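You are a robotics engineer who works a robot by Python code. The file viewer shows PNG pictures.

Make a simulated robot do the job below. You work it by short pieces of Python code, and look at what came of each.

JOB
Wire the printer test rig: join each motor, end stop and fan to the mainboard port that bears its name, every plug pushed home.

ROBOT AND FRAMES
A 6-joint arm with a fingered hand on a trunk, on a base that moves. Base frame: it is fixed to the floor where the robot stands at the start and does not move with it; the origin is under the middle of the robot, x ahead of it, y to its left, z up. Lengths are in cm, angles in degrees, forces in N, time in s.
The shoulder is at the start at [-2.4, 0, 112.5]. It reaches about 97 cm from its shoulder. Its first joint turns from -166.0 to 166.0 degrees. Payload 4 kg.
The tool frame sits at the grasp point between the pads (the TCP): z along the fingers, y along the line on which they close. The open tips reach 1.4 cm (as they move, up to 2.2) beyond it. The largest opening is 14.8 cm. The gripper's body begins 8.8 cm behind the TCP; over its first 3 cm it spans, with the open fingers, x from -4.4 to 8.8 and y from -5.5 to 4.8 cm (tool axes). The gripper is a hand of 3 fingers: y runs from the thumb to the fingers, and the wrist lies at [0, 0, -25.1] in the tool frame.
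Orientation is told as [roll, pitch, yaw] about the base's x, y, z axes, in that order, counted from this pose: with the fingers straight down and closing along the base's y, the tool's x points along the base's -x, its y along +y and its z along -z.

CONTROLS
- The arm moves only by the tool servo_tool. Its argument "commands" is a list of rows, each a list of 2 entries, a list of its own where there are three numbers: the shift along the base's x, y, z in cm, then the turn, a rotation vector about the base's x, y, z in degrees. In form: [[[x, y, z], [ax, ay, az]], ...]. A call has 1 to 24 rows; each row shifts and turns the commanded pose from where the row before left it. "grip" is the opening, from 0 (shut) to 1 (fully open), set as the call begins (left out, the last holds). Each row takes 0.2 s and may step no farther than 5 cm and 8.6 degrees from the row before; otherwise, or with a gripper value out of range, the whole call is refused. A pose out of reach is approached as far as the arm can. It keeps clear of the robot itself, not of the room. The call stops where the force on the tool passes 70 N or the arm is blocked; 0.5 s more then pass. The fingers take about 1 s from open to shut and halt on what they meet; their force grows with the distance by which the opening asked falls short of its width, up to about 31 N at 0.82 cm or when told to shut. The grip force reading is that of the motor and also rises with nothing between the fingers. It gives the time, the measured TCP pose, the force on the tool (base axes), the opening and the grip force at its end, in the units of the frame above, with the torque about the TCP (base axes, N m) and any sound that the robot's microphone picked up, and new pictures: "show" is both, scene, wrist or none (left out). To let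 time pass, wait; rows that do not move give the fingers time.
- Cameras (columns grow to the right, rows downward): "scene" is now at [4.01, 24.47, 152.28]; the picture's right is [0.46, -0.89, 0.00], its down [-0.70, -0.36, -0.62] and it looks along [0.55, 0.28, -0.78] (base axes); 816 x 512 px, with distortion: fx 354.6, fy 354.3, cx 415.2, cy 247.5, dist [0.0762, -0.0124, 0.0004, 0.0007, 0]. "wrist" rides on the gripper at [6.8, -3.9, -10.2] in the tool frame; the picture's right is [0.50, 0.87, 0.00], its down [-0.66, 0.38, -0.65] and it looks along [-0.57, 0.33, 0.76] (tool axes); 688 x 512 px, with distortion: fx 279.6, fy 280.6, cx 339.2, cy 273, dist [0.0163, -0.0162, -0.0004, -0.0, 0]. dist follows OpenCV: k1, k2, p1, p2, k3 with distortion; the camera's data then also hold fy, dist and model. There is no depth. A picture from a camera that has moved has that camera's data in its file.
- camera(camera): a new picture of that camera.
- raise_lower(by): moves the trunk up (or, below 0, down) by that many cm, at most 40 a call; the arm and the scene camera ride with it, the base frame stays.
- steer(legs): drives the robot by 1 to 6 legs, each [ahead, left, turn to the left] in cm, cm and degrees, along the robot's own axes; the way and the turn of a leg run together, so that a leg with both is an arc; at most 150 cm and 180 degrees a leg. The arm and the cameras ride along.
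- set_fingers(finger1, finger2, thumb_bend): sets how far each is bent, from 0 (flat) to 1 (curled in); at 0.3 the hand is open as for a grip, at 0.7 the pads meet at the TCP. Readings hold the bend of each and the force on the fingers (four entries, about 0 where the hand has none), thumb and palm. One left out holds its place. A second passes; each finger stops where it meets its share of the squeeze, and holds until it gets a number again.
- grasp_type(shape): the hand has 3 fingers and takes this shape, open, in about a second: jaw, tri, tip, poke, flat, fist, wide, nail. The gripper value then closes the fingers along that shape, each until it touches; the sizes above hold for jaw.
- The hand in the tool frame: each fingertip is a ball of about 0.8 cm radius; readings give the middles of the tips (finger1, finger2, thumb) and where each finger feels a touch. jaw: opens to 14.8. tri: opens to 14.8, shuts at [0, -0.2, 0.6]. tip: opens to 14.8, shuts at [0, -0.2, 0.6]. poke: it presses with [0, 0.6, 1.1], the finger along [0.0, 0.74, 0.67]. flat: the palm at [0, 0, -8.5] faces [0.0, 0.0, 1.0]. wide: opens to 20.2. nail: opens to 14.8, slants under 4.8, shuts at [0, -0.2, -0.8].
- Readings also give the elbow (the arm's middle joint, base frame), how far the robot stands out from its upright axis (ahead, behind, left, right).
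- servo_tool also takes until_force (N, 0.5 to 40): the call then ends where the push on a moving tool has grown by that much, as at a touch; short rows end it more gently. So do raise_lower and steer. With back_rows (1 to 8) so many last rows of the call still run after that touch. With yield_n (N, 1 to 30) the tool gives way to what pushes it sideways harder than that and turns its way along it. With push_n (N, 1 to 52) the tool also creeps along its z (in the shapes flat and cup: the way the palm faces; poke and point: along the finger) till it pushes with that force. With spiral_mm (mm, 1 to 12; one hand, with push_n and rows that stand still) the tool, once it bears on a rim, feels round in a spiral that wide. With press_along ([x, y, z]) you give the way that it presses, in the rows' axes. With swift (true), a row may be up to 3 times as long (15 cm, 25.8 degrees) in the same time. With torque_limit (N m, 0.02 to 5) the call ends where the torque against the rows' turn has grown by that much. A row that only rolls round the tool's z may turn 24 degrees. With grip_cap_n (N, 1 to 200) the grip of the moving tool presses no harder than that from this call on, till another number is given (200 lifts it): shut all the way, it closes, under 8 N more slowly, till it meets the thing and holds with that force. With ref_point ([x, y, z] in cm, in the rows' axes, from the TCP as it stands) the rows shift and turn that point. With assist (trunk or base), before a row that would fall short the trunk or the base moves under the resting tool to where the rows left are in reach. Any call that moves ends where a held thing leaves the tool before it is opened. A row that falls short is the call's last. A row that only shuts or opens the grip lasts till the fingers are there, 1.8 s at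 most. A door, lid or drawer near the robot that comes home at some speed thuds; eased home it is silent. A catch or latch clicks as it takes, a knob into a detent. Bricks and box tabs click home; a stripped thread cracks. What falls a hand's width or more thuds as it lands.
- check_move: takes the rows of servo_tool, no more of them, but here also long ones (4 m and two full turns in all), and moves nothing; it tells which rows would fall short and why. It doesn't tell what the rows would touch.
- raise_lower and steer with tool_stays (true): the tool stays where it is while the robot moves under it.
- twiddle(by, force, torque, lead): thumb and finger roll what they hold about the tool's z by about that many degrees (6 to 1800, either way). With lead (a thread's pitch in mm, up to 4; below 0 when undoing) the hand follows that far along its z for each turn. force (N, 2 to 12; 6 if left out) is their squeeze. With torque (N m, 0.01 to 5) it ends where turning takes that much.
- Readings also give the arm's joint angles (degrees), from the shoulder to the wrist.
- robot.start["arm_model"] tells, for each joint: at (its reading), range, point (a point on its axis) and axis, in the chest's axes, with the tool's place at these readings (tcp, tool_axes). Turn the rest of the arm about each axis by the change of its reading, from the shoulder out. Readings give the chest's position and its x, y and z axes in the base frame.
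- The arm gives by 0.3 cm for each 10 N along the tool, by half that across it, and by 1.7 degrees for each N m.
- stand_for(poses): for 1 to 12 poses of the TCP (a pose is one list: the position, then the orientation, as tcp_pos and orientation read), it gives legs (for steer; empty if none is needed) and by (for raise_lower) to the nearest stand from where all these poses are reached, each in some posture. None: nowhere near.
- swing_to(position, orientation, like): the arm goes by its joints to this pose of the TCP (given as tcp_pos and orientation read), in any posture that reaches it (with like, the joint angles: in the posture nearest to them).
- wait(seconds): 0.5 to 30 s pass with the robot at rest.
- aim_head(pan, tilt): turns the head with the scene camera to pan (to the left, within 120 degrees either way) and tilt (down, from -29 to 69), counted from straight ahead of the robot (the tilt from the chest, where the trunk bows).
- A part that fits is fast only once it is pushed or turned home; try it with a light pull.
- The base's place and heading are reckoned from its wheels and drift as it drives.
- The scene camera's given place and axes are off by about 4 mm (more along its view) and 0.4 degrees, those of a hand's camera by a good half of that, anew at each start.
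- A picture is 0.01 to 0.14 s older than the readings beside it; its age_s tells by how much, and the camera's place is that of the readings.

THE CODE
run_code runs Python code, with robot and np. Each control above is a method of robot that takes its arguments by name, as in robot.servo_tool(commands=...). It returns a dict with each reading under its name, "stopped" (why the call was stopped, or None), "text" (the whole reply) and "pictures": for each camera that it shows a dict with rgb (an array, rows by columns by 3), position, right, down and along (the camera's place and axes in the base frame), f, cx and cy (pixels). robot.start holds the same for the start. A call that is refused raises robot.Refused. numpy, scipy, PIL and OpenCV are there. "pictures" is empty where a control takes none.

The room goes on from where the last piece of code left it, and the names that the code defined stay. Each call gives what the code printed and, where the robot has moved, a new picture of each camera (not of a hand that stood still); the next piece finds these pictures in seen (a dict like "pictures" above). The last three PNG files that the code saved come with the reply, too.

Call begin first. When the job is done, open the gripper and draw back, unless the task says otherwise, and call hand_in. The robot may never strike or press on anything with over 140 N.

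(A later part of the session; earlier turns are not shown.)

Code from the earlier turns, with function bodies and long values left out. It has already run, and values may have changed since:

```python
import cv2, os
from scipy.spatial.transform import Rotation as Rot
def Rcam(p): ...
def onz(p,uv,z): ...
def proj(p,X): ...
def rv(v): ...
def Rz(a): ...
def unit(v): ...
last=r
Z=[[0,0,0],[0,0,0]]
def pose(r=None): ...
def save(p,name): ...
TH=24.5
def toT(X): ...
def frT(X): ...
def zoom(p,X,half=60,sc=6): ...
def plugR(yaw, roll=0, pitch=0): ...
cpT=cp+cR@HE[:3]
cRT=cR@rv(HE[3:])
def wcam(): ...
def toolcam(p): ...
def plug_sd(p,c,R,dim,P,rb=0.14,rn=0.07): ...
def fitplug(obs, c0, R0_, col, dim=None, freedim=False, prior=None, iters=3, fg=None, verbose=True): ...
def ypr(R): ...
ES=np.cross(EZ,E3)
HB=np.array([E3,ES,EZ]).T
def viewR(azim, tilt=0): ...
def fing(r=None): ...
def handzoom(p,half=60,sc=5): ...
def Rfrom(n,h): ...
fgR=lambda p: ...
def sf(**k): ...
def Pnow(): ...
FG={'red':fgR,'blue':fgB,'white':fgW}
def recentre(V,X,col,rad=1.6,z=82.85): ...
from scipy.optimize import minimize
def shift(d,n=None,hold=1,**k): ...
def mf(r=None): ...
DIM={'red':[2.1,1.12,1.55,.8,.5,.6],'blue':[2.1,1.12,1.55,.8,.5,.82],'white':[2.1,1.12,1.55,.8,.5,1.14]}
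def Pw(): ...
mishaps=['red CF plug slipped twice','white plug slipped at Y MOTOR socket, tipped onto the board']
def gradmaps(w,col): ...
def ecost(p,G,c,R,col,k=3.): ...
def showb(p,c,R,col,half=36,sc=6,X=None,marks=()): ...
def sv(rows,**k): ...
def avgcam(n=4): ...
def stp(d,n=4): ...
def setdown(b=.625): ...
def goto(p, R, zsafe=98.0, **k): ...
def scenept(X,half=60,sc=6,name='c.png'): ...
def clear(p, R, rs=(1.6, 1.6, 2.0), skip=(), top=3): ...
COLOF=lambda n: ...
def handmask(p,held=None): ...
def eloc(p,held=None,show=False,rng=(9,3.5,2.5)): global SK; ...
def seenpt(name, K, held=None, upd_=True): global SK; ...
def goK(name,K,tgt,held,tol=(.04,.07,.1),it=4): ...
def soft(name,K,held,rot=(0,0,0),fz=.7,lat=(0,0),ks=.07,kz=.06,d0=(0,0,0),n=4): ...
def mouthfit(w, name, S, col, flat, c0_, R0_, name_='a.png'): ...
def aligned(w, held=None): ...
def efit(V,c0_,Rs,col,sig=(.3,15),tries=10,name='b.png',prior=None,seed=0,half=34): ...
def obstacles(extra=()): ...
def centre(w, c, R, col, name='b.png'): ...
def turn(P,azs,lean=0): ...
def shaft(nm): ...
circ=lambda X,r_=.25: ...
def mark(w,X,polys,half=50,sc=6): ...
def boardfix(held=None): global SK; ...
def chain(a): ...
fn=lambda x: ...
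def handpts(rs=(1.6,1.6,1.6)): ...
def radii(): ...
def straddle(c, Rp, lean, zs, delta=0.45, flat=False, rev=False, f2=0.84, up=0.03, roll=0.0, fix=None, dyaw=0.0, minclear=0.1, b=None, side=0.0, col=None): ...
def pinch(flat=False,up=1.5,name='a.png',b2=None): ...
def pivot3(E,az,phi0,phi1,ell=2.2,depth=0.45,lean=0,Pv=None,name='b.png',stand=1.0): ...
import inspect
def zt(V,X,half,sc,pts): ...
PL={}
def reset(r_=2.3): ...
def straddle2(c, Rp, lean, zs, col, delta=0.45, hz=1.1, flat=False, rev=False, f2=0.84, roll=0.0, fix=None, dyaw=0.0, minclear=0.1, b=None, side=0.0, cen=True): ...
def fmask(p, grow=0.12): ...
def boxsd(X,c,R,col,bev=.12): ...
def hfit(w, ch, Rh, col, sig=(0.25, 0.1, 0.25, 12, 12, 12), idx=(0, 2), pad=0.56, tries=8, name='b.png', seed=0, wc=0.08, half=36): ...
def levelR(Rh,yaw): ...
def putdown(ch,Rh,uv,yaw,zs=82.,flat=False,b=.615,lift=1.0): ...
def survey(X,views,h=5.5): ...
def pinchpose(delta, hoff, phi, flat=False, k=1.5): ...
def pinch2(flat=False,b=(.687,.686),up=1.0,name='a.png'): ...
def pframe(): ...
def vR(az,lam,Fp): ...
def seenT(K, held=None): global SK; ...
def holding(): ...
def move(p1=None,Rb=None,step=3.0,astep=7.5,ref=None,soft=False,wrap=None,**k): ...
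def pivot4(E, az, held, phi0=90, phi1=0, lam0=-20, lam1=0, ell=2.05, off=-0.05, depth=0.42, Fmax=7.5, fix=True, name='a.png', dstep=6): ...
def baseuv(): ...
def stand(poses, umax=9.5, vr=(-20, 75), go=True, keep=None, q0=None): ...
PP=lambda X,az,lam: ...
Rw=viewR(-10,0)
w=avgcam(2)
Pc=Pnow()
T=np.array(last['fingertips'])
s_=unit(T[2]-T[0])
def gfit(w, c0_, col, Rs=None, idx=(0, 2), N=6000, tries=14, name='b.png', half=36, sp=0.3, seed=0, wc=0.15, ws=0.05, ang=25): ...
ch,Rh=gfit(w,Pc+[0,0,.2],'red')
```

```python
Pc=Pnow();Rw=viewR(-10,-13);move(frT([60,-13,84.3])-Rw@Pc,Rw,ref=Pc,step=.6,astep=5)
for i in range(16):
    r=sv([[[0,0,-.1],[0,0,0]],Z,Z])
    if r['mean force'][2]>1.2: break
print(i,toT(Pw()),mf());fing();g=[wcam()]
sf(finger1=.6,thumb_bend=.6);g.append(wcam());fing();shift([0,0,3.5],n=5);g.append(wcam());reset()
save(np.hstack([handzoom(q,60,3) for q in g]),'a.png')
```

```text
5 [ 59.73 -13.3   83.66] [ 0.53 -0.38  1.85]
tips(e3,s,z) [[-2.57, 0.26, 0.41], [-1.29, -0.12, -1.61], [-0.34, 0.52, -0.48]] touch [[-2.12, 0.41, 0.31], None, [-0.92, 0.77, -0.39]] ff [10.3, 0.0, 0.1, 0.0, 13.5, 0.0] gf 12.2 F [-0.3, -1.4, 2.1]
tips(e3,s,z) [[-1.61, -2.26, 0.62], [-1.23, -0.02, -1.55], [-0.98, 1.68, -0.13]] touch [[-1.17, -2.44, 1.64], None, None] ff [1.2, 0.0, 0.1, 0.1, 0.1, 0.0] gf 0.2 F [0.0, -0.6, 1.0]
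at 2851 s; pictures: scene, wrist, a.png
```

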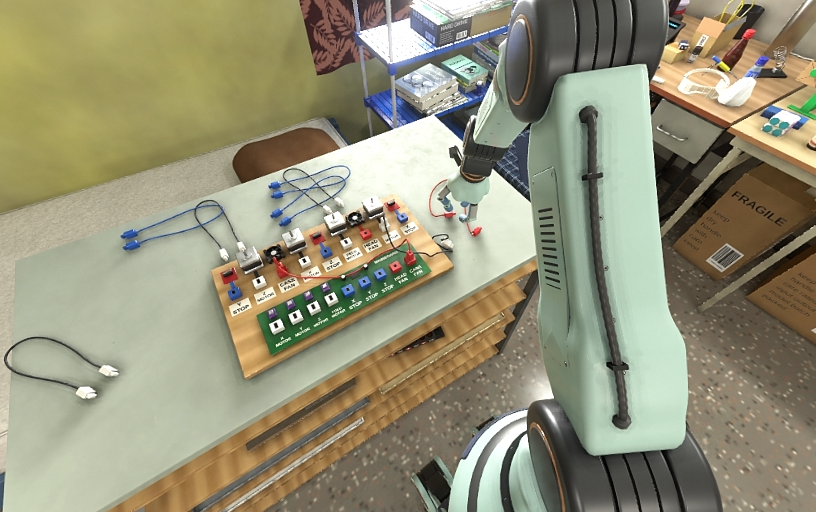

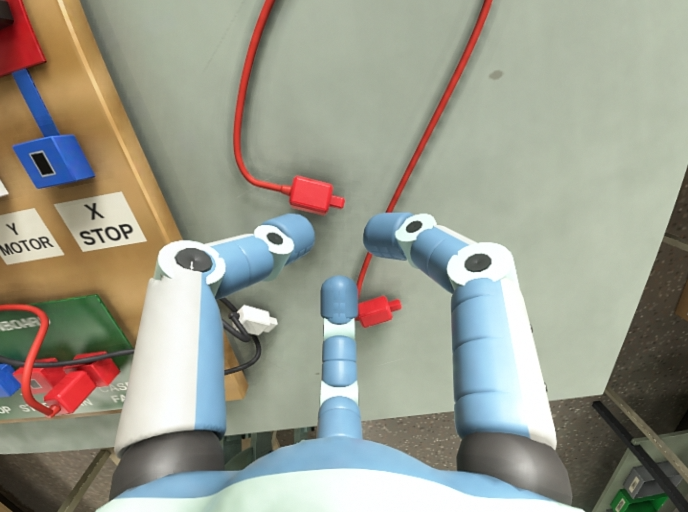

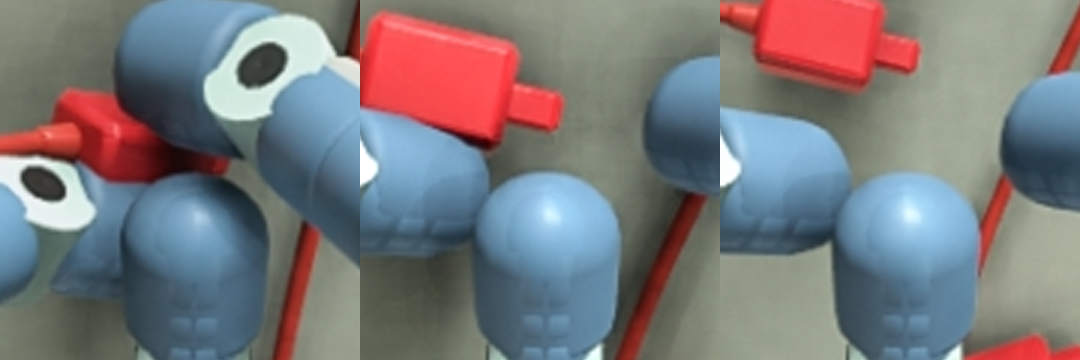

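```python
mishaps.append('red HF plug: pivot against the pHF housing failed (2.5 N), plug set down again, fell ~1 cm onto its side; one unintended full turn of the hand dragged its other end 17 cm')
w=seen['wrist'];w=wcam();X1=onz(w,[311,194],82.7);X2=onz(w,[375,311],82.7);XA=onz(w,[254,319],83.2);print(toT(X1),toT(X2),toT(XA))
V=survey(frT([56,-13,82.8]),((20,0),(100,5),(190,0)),h=6.5)
save(np.hstack([cv2.resize(q['rgb'][:330,60:630],None,fx=.8,fy=.8,interpolation=cv2.INTER_AREA) for q in V]),'a.png')
for nm,X,yw in (('r1',X1,-105),('r2',X2,-70)):
    X=recentre(V,recentre(V,X,'red',z=82.6),'red',z=82.6);PL[nm]=efit(V,X,[plugR(TH+yw,90),plugR(TH+yw,0)],'red',sig=(.15,10),tries=6,name=nm+'.png',half=28)
```

```text
[ 60.93 -12.38  82.7 ] [ 52.33 -15.04  82.7 ] [53.47 -6.76 83.2 ]
efit [(-206, [60.82, -12.29, 82.75], [-114.0, -3.0, 59.0]), (-146, [60.92, -12.32, 82.6], [-114.0, -1.0, -10.0]), (-143, [60.76, -12.25, 82.77], [-112.0, -1.0, -18.0])]
efit [(-160, [52.29, -14.89, 82.64], [-79.0, -1.0, 0.0]), (-158, [52.3, -14.83, 82.72], [-81.0, 1.0, -2.0]), (-152, [52.34, -14.86, 82.67], [-80.0, -1.0, 6.0])]
at 2857 s; pictures: scene, wrist, a.png, r1.png, r2.png
```

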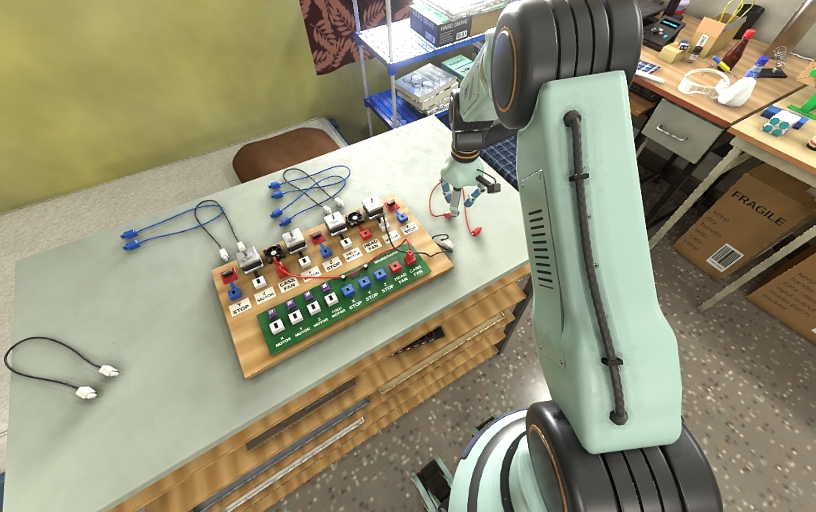

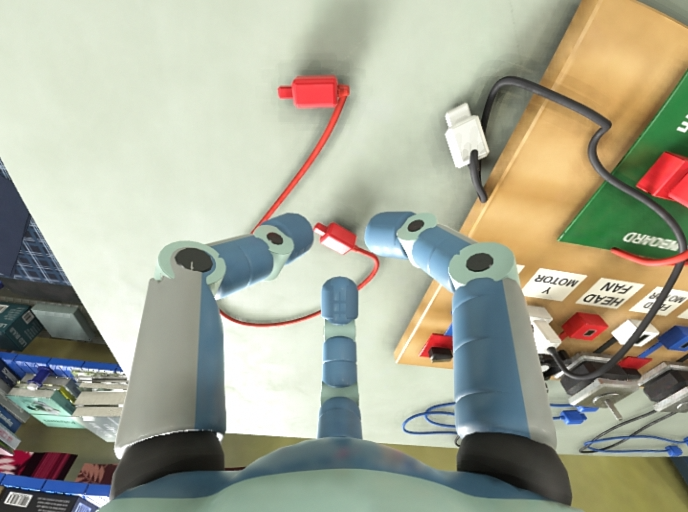

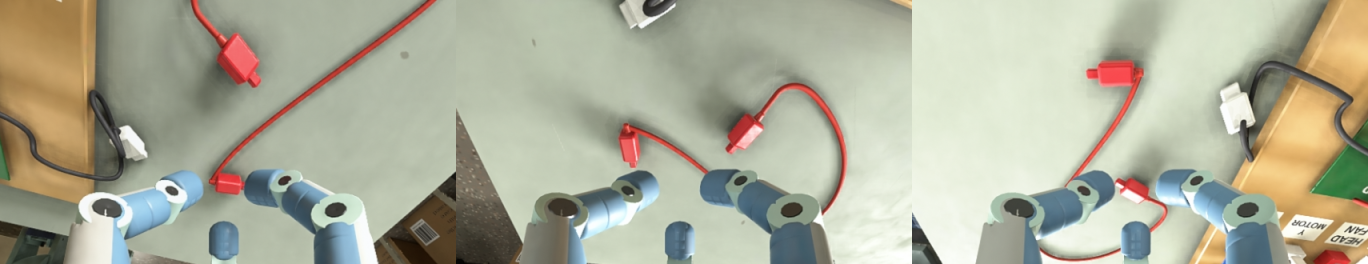

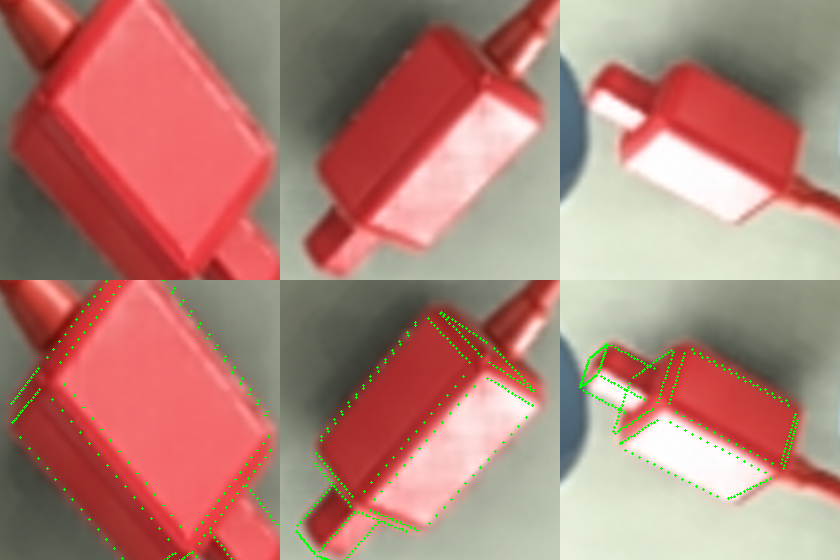

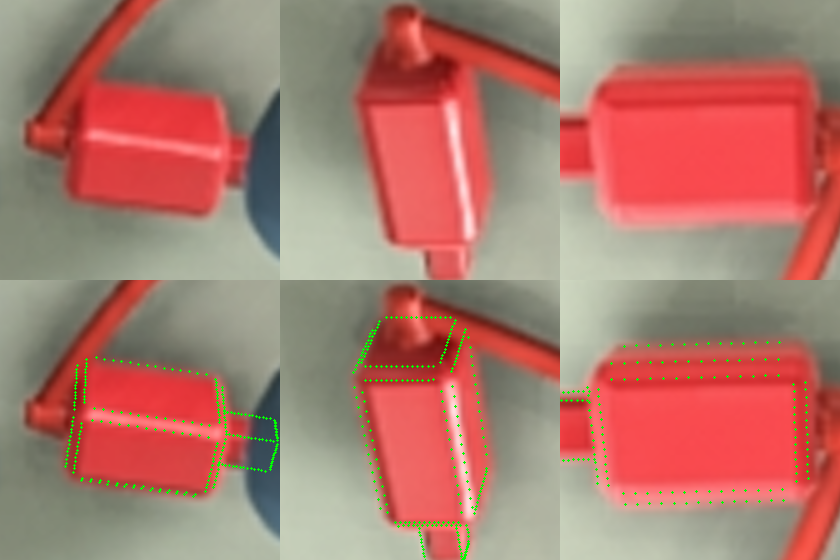

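```python
c,R=PL['r1'];yw=ypr(R)[0];Rq=plugR(TH+yw)
stand([(c+[0,0,1],viewR(yw+180,0)),(c+[0,0,1],viewR(yw+180,30))],go=False)
w=straddle2(c,Rq,0,81.95,'red',delta=0,hz=1.15,b=.595,cen=False);fing()
g=[w];half=(np.array(last['fingertips'])[2]-np.array(last['fingertips'])[0])@ES/2;print('half gap',half)
shift(Rq[:,1]*(half-1.75),hold=1);g.append(wcam())
for i in range(4): shift(Rq[:,1]*.25,n=2,hold=2);g.append(wcam())
save(np.vstack([np.hstack([handzoom(q,56,3) for q in g[:3]]),np.hstack([handzoom(q,56,3) for q in g[3:]])]),'a.png')
```

```text
stand 38 9.5 8.0 from 8.6 10.3
clear [(0.49, 'table', 'f10'), (5.06, 'board', 'th3'), (9.15, 'dXS', 'th5')]
P [-0.04 -0.06  1.2 ] [-0.26 -0.   -0.2 ] [0.0, 0.0, 0.0, 0.0, 0.0, 0.0]
tips(e3,s,z) [[-1.49, -2.49, 0.58], [-1.36, -0.07, -1.55], [-1.32, 2.33, 0.69]] touch [] ff [0.0, 0.0, 0.0, 0.0, 0.0, 0.0] gf 0.1 F [-0.9, 0.2, 0.3]
half gap 2.40847
at 2870 s; pictures: scene, wrist, a.png
```

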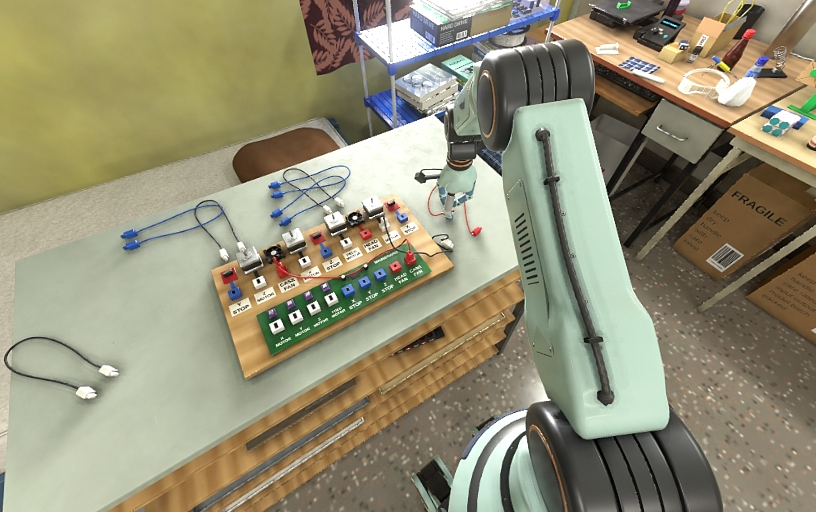

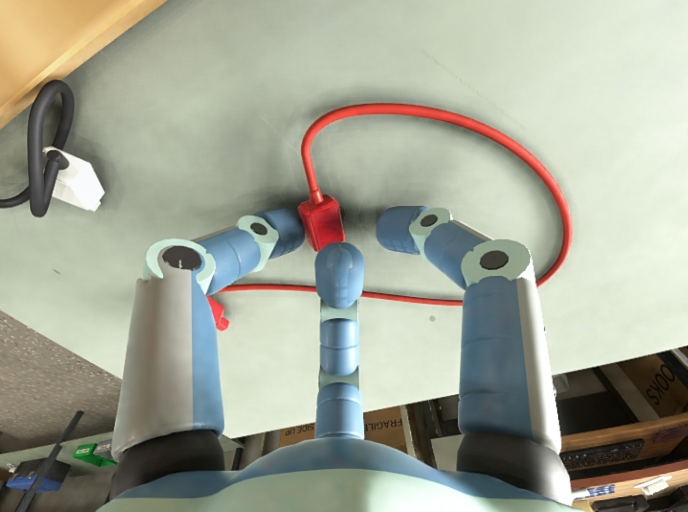

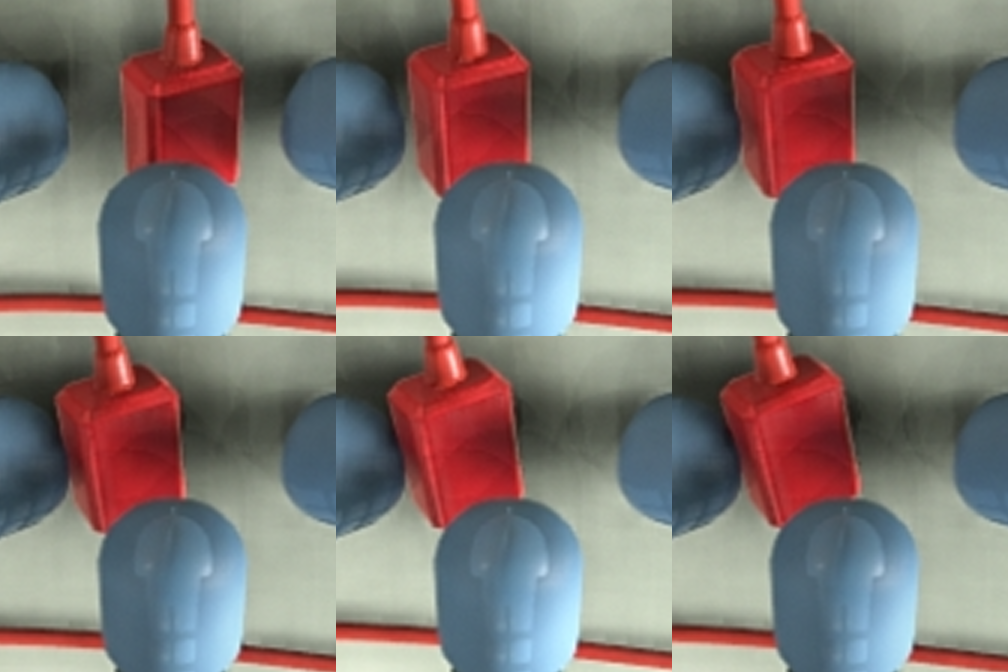

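```python
shift(-Rq[:,1]*.5,hold=1);w1=avgcam(2);shift([0,0,2.2],n=3);w2=avgcam(2)
c,R=efit([w1,w2],c+Rq[:,1]*.45,[Rz(8)@R],'red',sig=(.15,6),tries=5,name='b.png',prior=lambda c,R:.5*((c[2]-82.75)/.04)**2)
Rq=plugR(TH+ypr(R)[0]);hh=R[:,2]*np.sign(R[2,2]);ww=R[:,1]*np.sign(R[2,1]);top=c+.68*hh+.465*ww;piv=c-.68*hh-.465*ww
dg=unit(top-piv);print('diagonal',np.degrees(np.arctan2(dg@Rq[:,1],dg[2])))
K=np.array(last['fingertips'])[2];cur=lambda:(lambda w:w['position']+Rcam(w)@cRT.T@(K-cpT))(wcam())
tg=top+unit(dg+[0,0,.6])*.92+[0,0,.35];d=tg-cur();shift([d[0],d[1],0],hold=1);shift(tg-cur(),hold=2);g=[wcam()]
for i in range(10):
    F=stp([0,0,-.07],3)
    if F[2]>.6 or last['finger forces'][4]>.5: break
print(i,F,last['finger forces'],toT(cur()-top));g.append(wcam())
rad=cur()-piv;rad-=Rq[:,0]*(rad@Rq[:,0]);out=[]
for i in range(7):
    r2_=rv(-Rq[:,0]*6.5)@rad;r2_-=unit(r2_)*np.clip((.7-mf()[2])*.05,-.06,.04);F=stp(toT(r2_-rad),3);rad=r2_;out.append((F.round(1).tolist(),last['finger forces'][4]))
    if i%2==0: g.append(wcam())
print(out)
save(np.vstack([np.hstack([handzoom(q,56,3) for q in g[:3]]),np.hstack([handzoom(q,56,3) for q in g[3:]])]),'a.png')
```

```text
efit [(-109, [61.18, -12.17, 82.74], [-111.0, -2.0, 63.0]), (-109, [61.17, -12.17, 82.73], [-111.0, -2.0, 63.0]), (-107, [61.16, -12.19, 82.69], [-111.0, -2.0, 63.0])]
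diagonal -28.26213170658288
9 [-0.21  0.16  0.27] [0.0, 0.0, 0.1, 0.0, 0.0, 0.0] [-0.4   0.24  0.63]
[([0.1, -0.3, -0.2], 0.0), ([0.2, -0.1, -0.1], 0.1), ([0.2, 0.3, -0.1], 0.0), ([0.4, 0.0, 0.0], 0.0), ([0.3, 0.2, 0.2], 0.1), ([0.5, 0.3, -0.2], 0.0), ([0.3, 0.4, -0.0], 0.1)]
at 2889 s; pictures: scene, wrist, b.png, a.png
```

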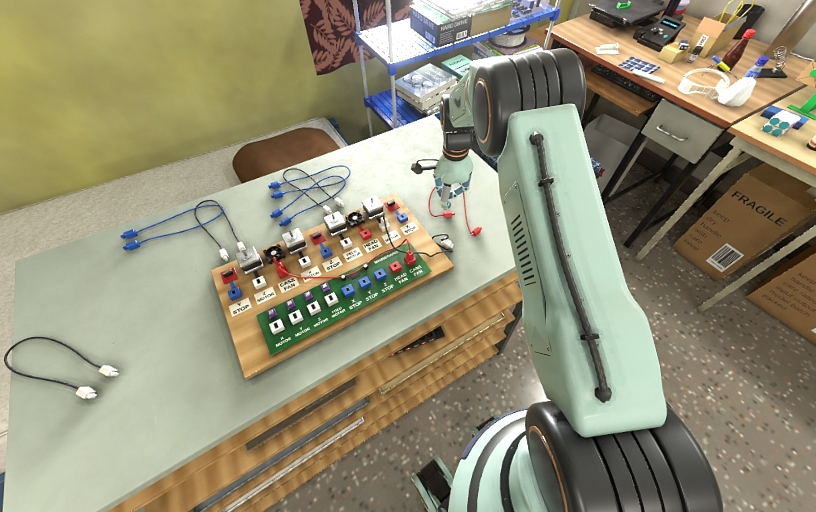

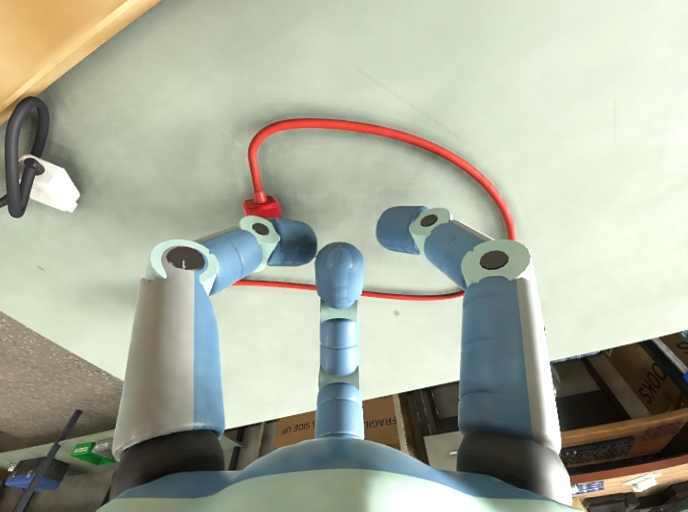

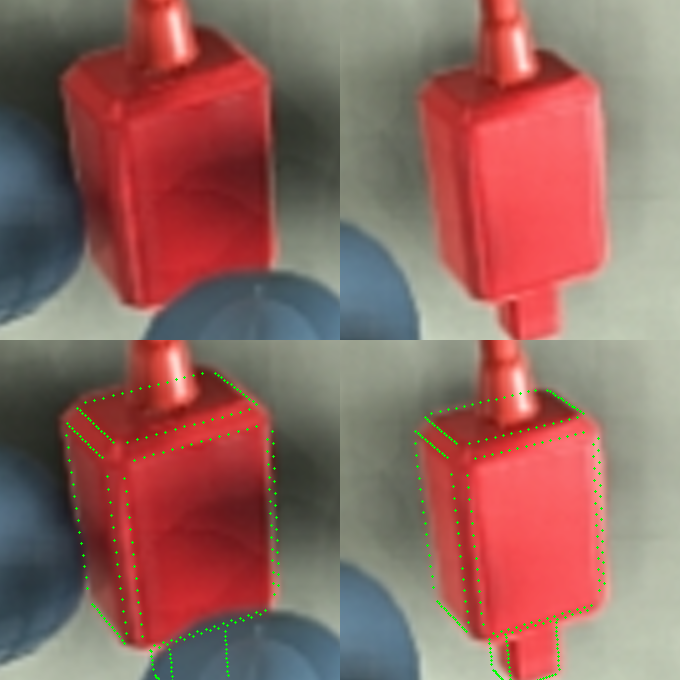

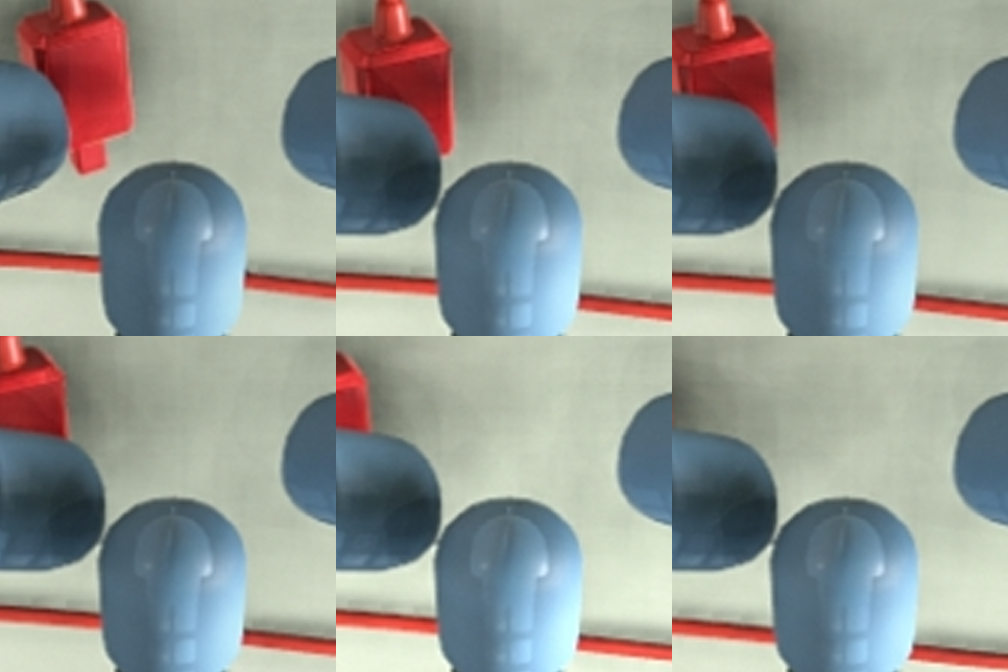

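```python
shift([0,0,2.5],n=3);reset();w1=avgcam(2)
sv([Z]*8,grip=0.,grip_cap_n=6);fing()
X=c.copy();Rv=viewR(ypr(R)[0]+180,0);K=np.array(last['fingertips'])[1]
move(top+[0,0,3]-Rv@K,Rv);w2=avgcam(2)
c,R=efit([w1,w2],c,[R],'red',sig=(.15,6),tries=5,name='b.png',prior=lambda c,R:.5*((c[2]-82.75)/.04)**2)
Rq=plugR(TH+ypr(R)[0]);hh=R[:,2]*np.sign(R[2,2]);ww=R[:,1]*np.sign(R[2,1]);top=c+.68*hh+.465*ww;piv=c-.68*hh-.465*ww
dg=unit(top-piv)
# finger 2 is the lowest tip when the hand leans 20 degrees toward the nose
Rv=viewR(ypr(R)[0]+180,-20);tg=top+unit(dg+[0,0,.6])*.92+[0,0,.4];move(tg+[0,0,1]-Rv@K,Rv,ref=K);shift(tg-cur(),hold=2);g=[wcam()]
for i in range(10):
    F=stp([0,0,-.07],3)
    if F[2]>.7 or last['finger forces'][1]>.6: break
print(i,F,last['finger forces'],toT(cur()-top));g.append(wcam())
rad=cur()-piv;rad-=Rq[:,0]*(rad@Rq[:,0]);out=[]
for i in range(7):
    r2_=rv(-Rq[:,0]*6.5)@rad;r2_-=unit(r2_)*np.clip((.9-mf()[2])*.05,-.06,.04);F=stp(toT(r2_-rad),3);rad=r2_;out.append((F.round(1).tolist(),last['finger forces'][1]))
    if i%3==0: g.append(wcam())
print(out);shift([0,0,2.5],n=3);g.append(wcam())
save(np.vstack([np.hstack([handzoom(q,56,3) for q in g[:3]]),np.hstack([handzoom(q,56,3) for q in g[3:]])]),'a.png')
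```

```text
tips(e3,s,z) [[-0.34, -0.57, 0.75], [0.7, 0.01, 0.63], [-0.35, 0.63, 0.61]] touch [] ff [0.1, 0.0, 0.0, 0.1, 0.0, 0.0] gf 6.0 F [0.4, 0.3, 0.1]
efit [(-67, [60.92, -11.95, 82.76], [-113.0, 2.0, 64.0]), (-67, [60.94, -11.94, 82.79], [-113.0, 1.0, 64.0]), (-61, [60.97, -11.97, 82.8], [-110.0, 1.0, 71.0])]
9 [ 0.2  -0.16  0.18] [0.0, 0.0, 0.0, 0.0, 0.1, 0.0] [-0.17  0.04  0.65]
[([0.4, 0.1, 0.4], 0.0), ([0.2, 0.2, 0.0], 0.0), ([-0.4, 0.0, 0.7], 0.0), ([-0.1, -0.3, 0.5], 0.0), ([-0.2, 0.0, 1.2], 0.0), ([-0.2, 0.4, 2.2], 0.0), ([-0.1, -0.6, 0.9], 0.0)]
at 2915 s; pictures: scene, wrist, b.png, a.png
```

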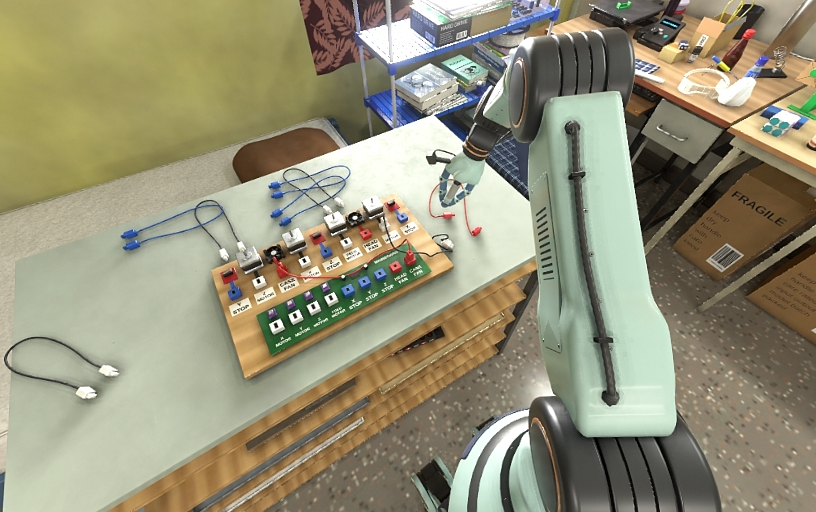

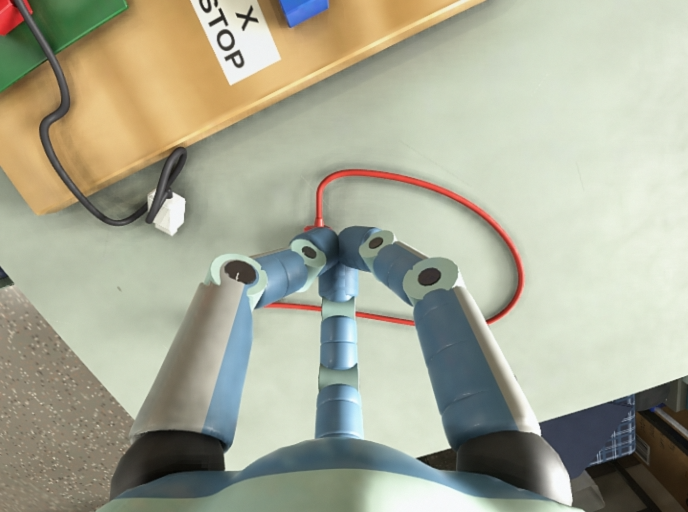

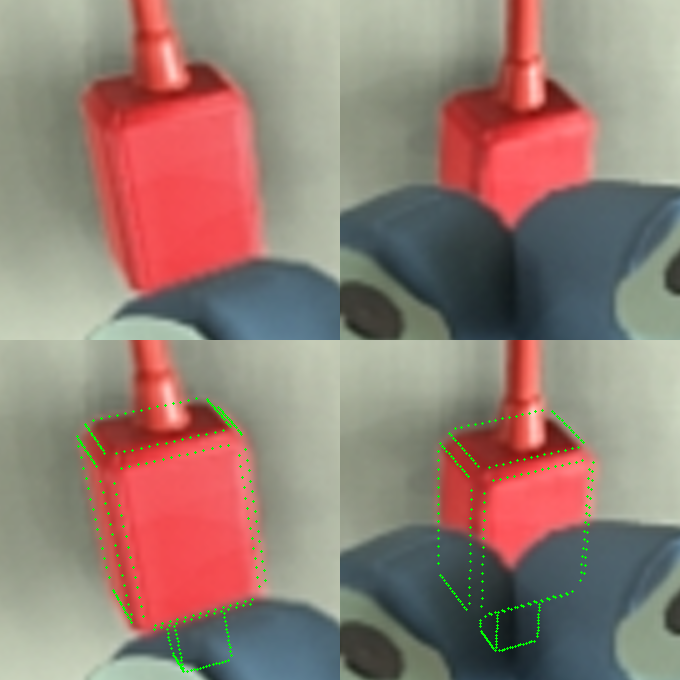

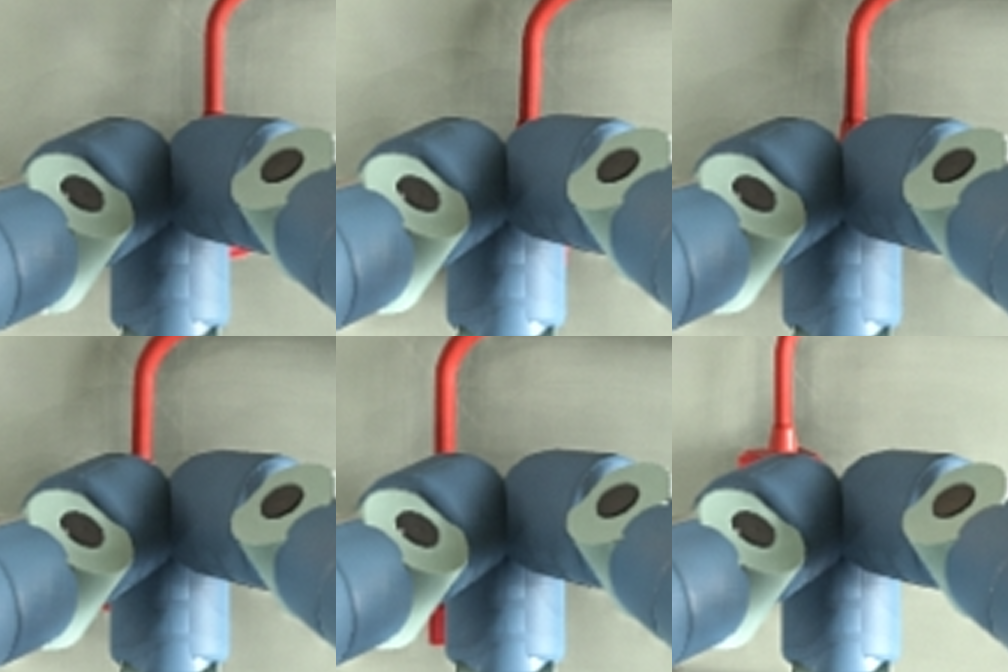

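```python
shift([0,0,1.5]);reset()
V=survey(c,((66,0),(130,5),(10,0)),h=4.5)
c,R=efit(V,c,[R,plugR(TH+ypr(R)[0],90)],'red',sig=(.15,8),tries=6,name='r1.png',half=28);PL['r1']=(c,R)
w=straddle2(c,R,15,81.95,'red',delta=.6,hz=1.06,flat=True,fix=True);fing()
save(handzoom(w,50,5),'a.png')
```

```text
efit [(-167, [60.65, -11.84, 82.7], [-117.0, 0.0, 61.0]), (-167, [60.66, -11.85, 82.71], [-117.0, 0.0, 62.0]), (-156, [60.71, -11.84, 82.77], [-118.0, 1.0, 68.0])]
clear [(0.38, 'table', 'th0'), (3.33, 'board', 'th5'), (6.3, 'dYMplug', 'cam')]
centre [ 0.07 -0.03  0.  ]
P [ 0.2  -0.    1.16] [-0.03  0.03  0.17] [0.0, 0.1, 0.0, 0.0, 0.0, 0.0]
tips(e3,s,z) [[-1.25, -2.04, 0.52], [-1.28, -0.01, -1.63], [-1.05, 1.8, 0.41]] touch [] ff [0.0, 0.1, 0.0, 0.0, 0.0, 0.0] gf 0.0 F [-0.6, -0.3, 0.5]
at 2934 s; pictures: scene, wrist, r1.png, b.png, a.png
```

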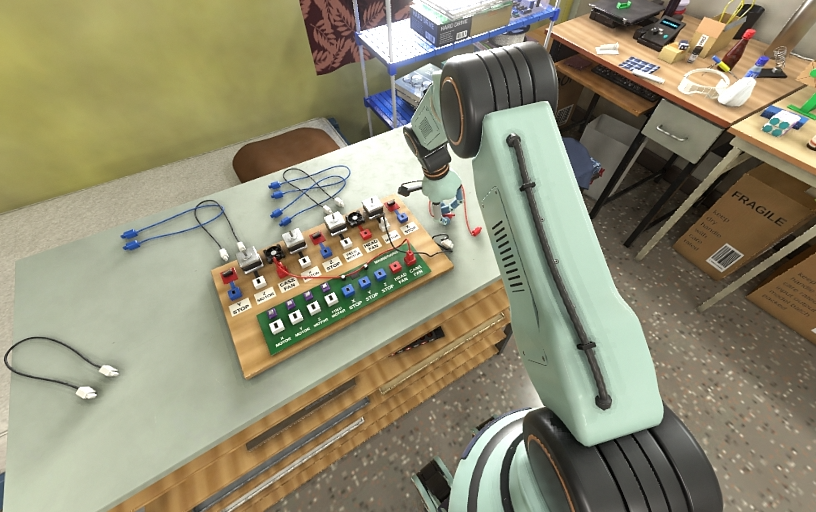

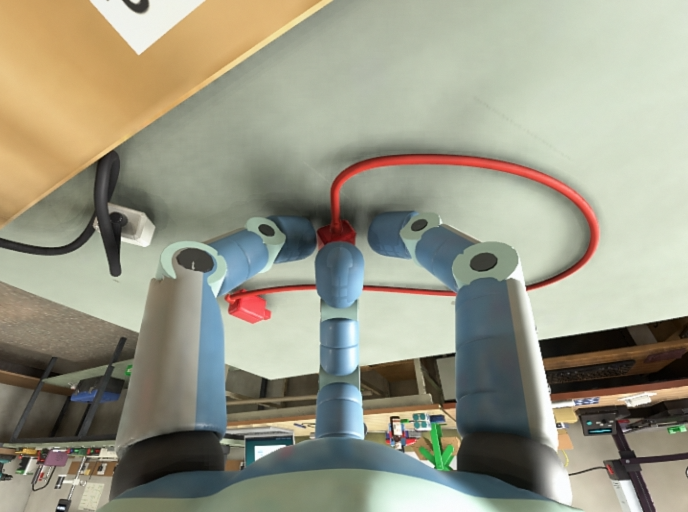

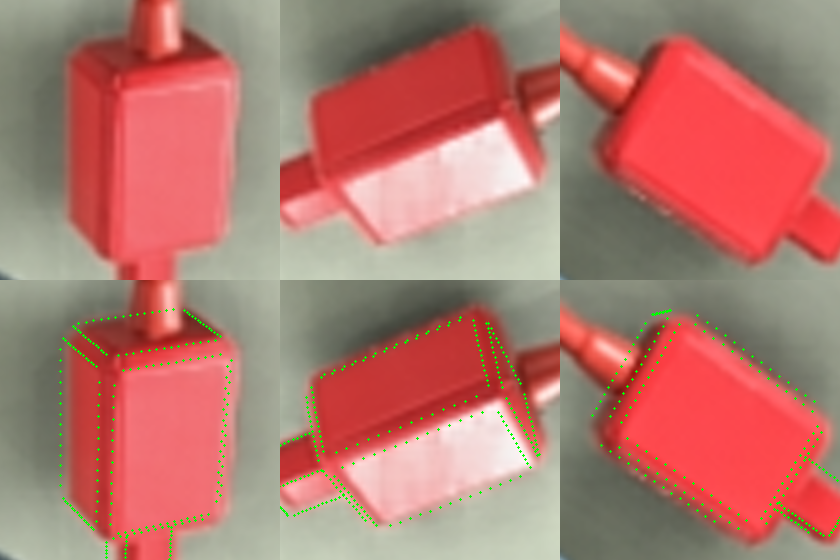

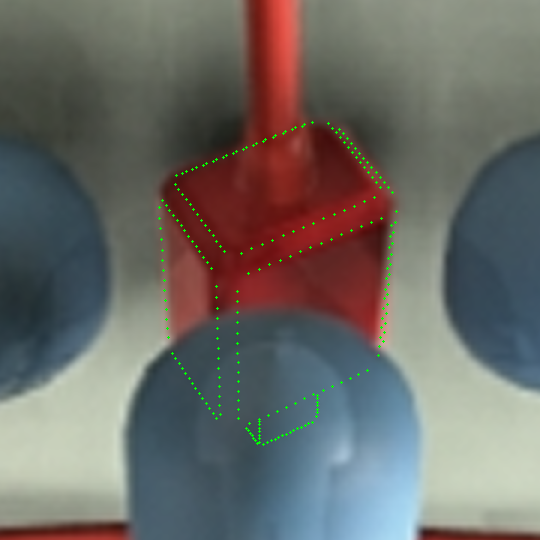

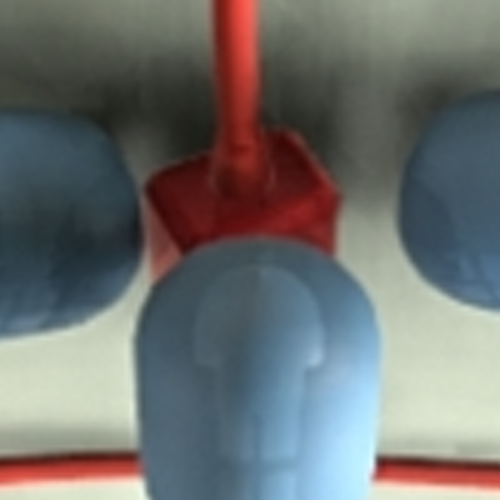

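```python
es=pose()[1]@ES;shift(es*.2+[0,0,-.1],n=1,hold=3);print(toT(Pw()),mf());fing()
pinch(flat=True,up=1.0,b2=.663)
```

```text
[ 61.27 -11.46  83.2 ] [ 0.28 -0.44  3.36]
tips(e3,s,z) [[-1.27, -2.16, 0.62], [-1.28, -0.01, -1.63], [-0.92, 1.51, 0.15]] touch [[-1.63, -1.76, 1.48], None, None] ff [3.3, 0.0, 0.0, 0.1, 0.0, 0.1] gf 1.9 F [0.7, -0.9, 2.7]
early touch [6.3, 0.1, 0.0, 0.0, 6.4, 0.0]
tips(e3,s,z) [[0.1, -1.51, 1.01], [-1.31, -0.04, -1.55], [-0.42, 0.84, -0.07]] touch [[-0.22, -0.81, 1.01], None, [-0.67, 0.36, 0.62]] ff [1.6, 0.1, 0.0, 0.0, 1.9, 0.0] gf 1.7 F [-0.7, 1.0, 0.8]
Traceback (most recent call last):
  File "code315", line 2, in <module>
    pinch(flat=True,up=1.0,b2=.663)
    ~~~~~^^^^^^^^^^^^^^^^^^^^^^^^^^
  File "code268", line 43, in pinch
    if r['stopped'] or min(r['finger forces'][0],r['finger forces'][4])<2: raise Halt('not held %s'%r['stopped'])
                                                                           ^^^^^^^^^^^^^^^^^^^^^^^^^^^^^^^^^^^^^^
Halt: not held None
at 2939 s; pictures: scene, wrist, a.png
```

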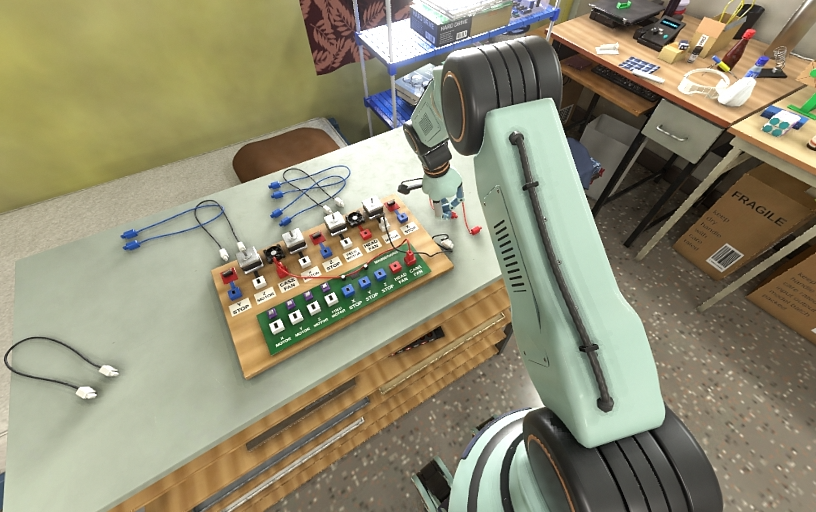

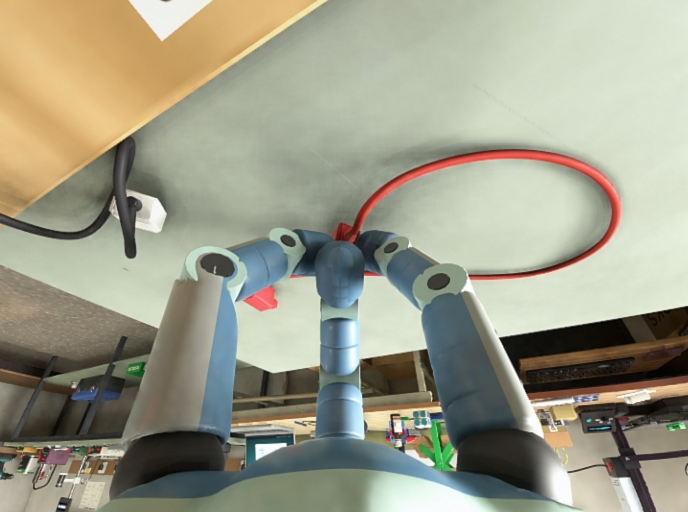

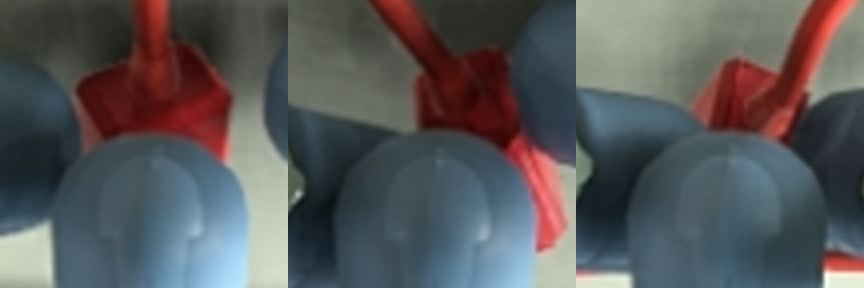

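```python
Pc,Fp=pframe();az0=ypr(R)[0]+180;P0=Pw();Rw=vR(az0,12,Fp);print(clear(P0+[0,0,.5]-Rw@Pc,Rw,radii()))
move(P0+[0,0,.3]-Rw@Pc,Rw,ref=Pc,step=.5,astep=4);g=[wcam()];fing();print(toT(Pw()))
for i in range(16):
    F=stp([0,0,-.1],2)
    if F[2]>.8: break
print(i,F,toT(Pw()));fing();g.append(wcam())
sf(finger1=.61,thumb_bend=.61);g.append(wcam());shift([0,0,3],n=5);reset();g.append(wcam())
save(np.hstack([handzoom(q,44,3) for q in g]),'a.png')
X=P0.copy();X[2]=82.8
V=survey(X,((66,0),(130,5),(10,0)),h=4.5);X=recentre(V,recentre(V,X,'red'),'red')
c,R=efit(V,X,[R,plugR(TH+ypr(R)[0],0),plugR(TH+ypr(R)[0],-60)],'red',sig=(.15,12),tries=8,name='r1.png',half=28);PL['r1']=(c,R)
```

```text
[(1.14, 'table', 'th0'), (3.75, 'board', 'th7'), (6.11, 'pCFplug', 'cam')]
!! ['stopped in row 3: the held thing left the tool; the commanded pose is now the measured one']
STOPPED stopped in row 3: the held thing left the tool; the commanded pose is now the measured one
Traceback (most recent call last):
  File "code316", line 2, in <module>
    move(P0+[0,0,.3]-Rw@Pc,Rw,ref=Pc,step=.5,astep=4);g=[wcam()];fing();print(toT(Pw()))
    ~~~~^^^^^^^^^^^^^^^^^^^^^^^^^^^^^^^^^^^^^^^^^^^^^
  File "code302", line 10, in move
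    if not ok and not soft: raise Halt('move ended early')
                            ^^^^^^^^^^^^^^^^^^^^^^^^^^^^^^
Halt: move ended early
at 2941 s; pictures: scene, wrist
```

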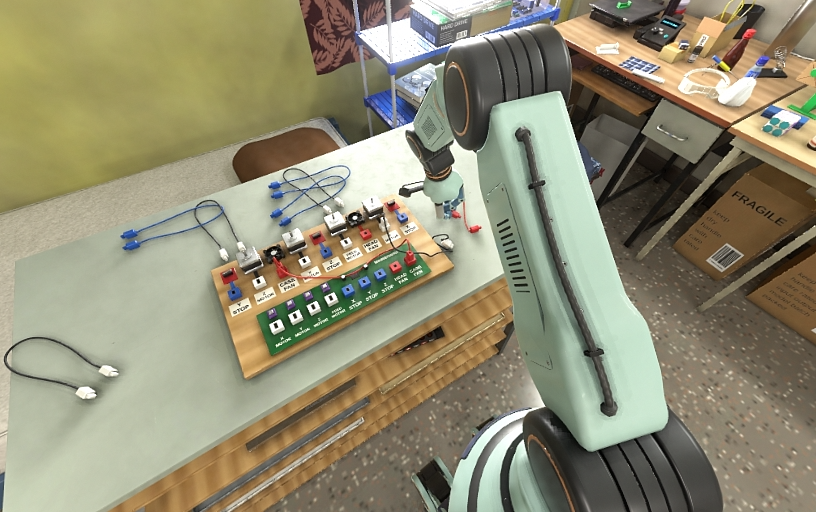

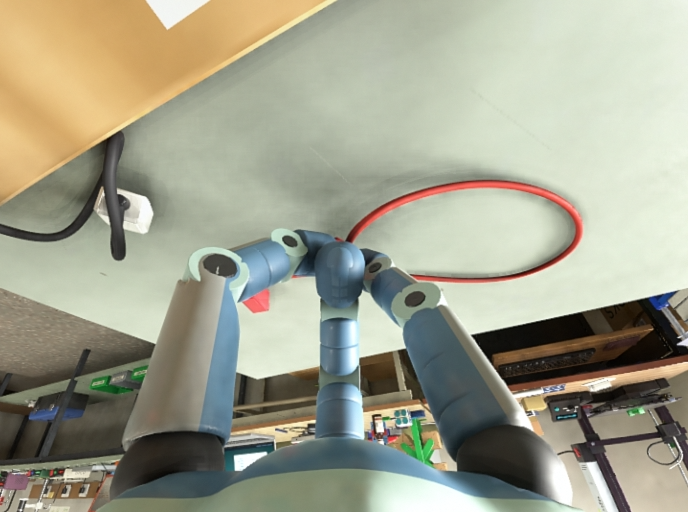

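```python
mishaps.append('red HF plug slipped from a weak pinch, 1 cm, on the table')
fing();shift([0,0,3],n=5);reset()
X=P0.copy();X[2]=82.8
V=survey(X,((66,0),(130,5),(10,0)),h=4.5);X=recentre(V,recentre(V,X,'red',rad=3),'red')
save(np.hstack([zoom(q,X,70,3)[0] for q in V]),'a.png')
c,R=efit(V,X,[plugR(TH+y,r_) for y in (-120,-150) for r_ in (0,60,-60)],'red',sig=(.15,15),tries=8,name='r1.png',half=28);PL['r1']=(c,R)
```

```text
tips(e3,s,z) [[1.01, -0.97, 0.92], [-1.31, -0.04, -1.55], [-0.4, 0.67, 0.02]] touch [[0.74, -0.38, 0.88], None, [0.05, 0.59, 0.8]] ff [0.5, 0.1, 0.1, 0.0, 0.6, 0.0] gf 0.1 F [-0.2, -0.4, -0.1]
efit [(-171, [59.97, -13.26, 82.82], [-117.0, -1.0, 47.0]), (-170, [59.97, -13.26, 82.82], [-118.0, -1.0, 47.0]), (-170, [59.97, -13.25, 82.84], [-118.0, -2.0, 47.0])]
at 2954 s; pictures: scene, wrist, a.png, r1.png
```

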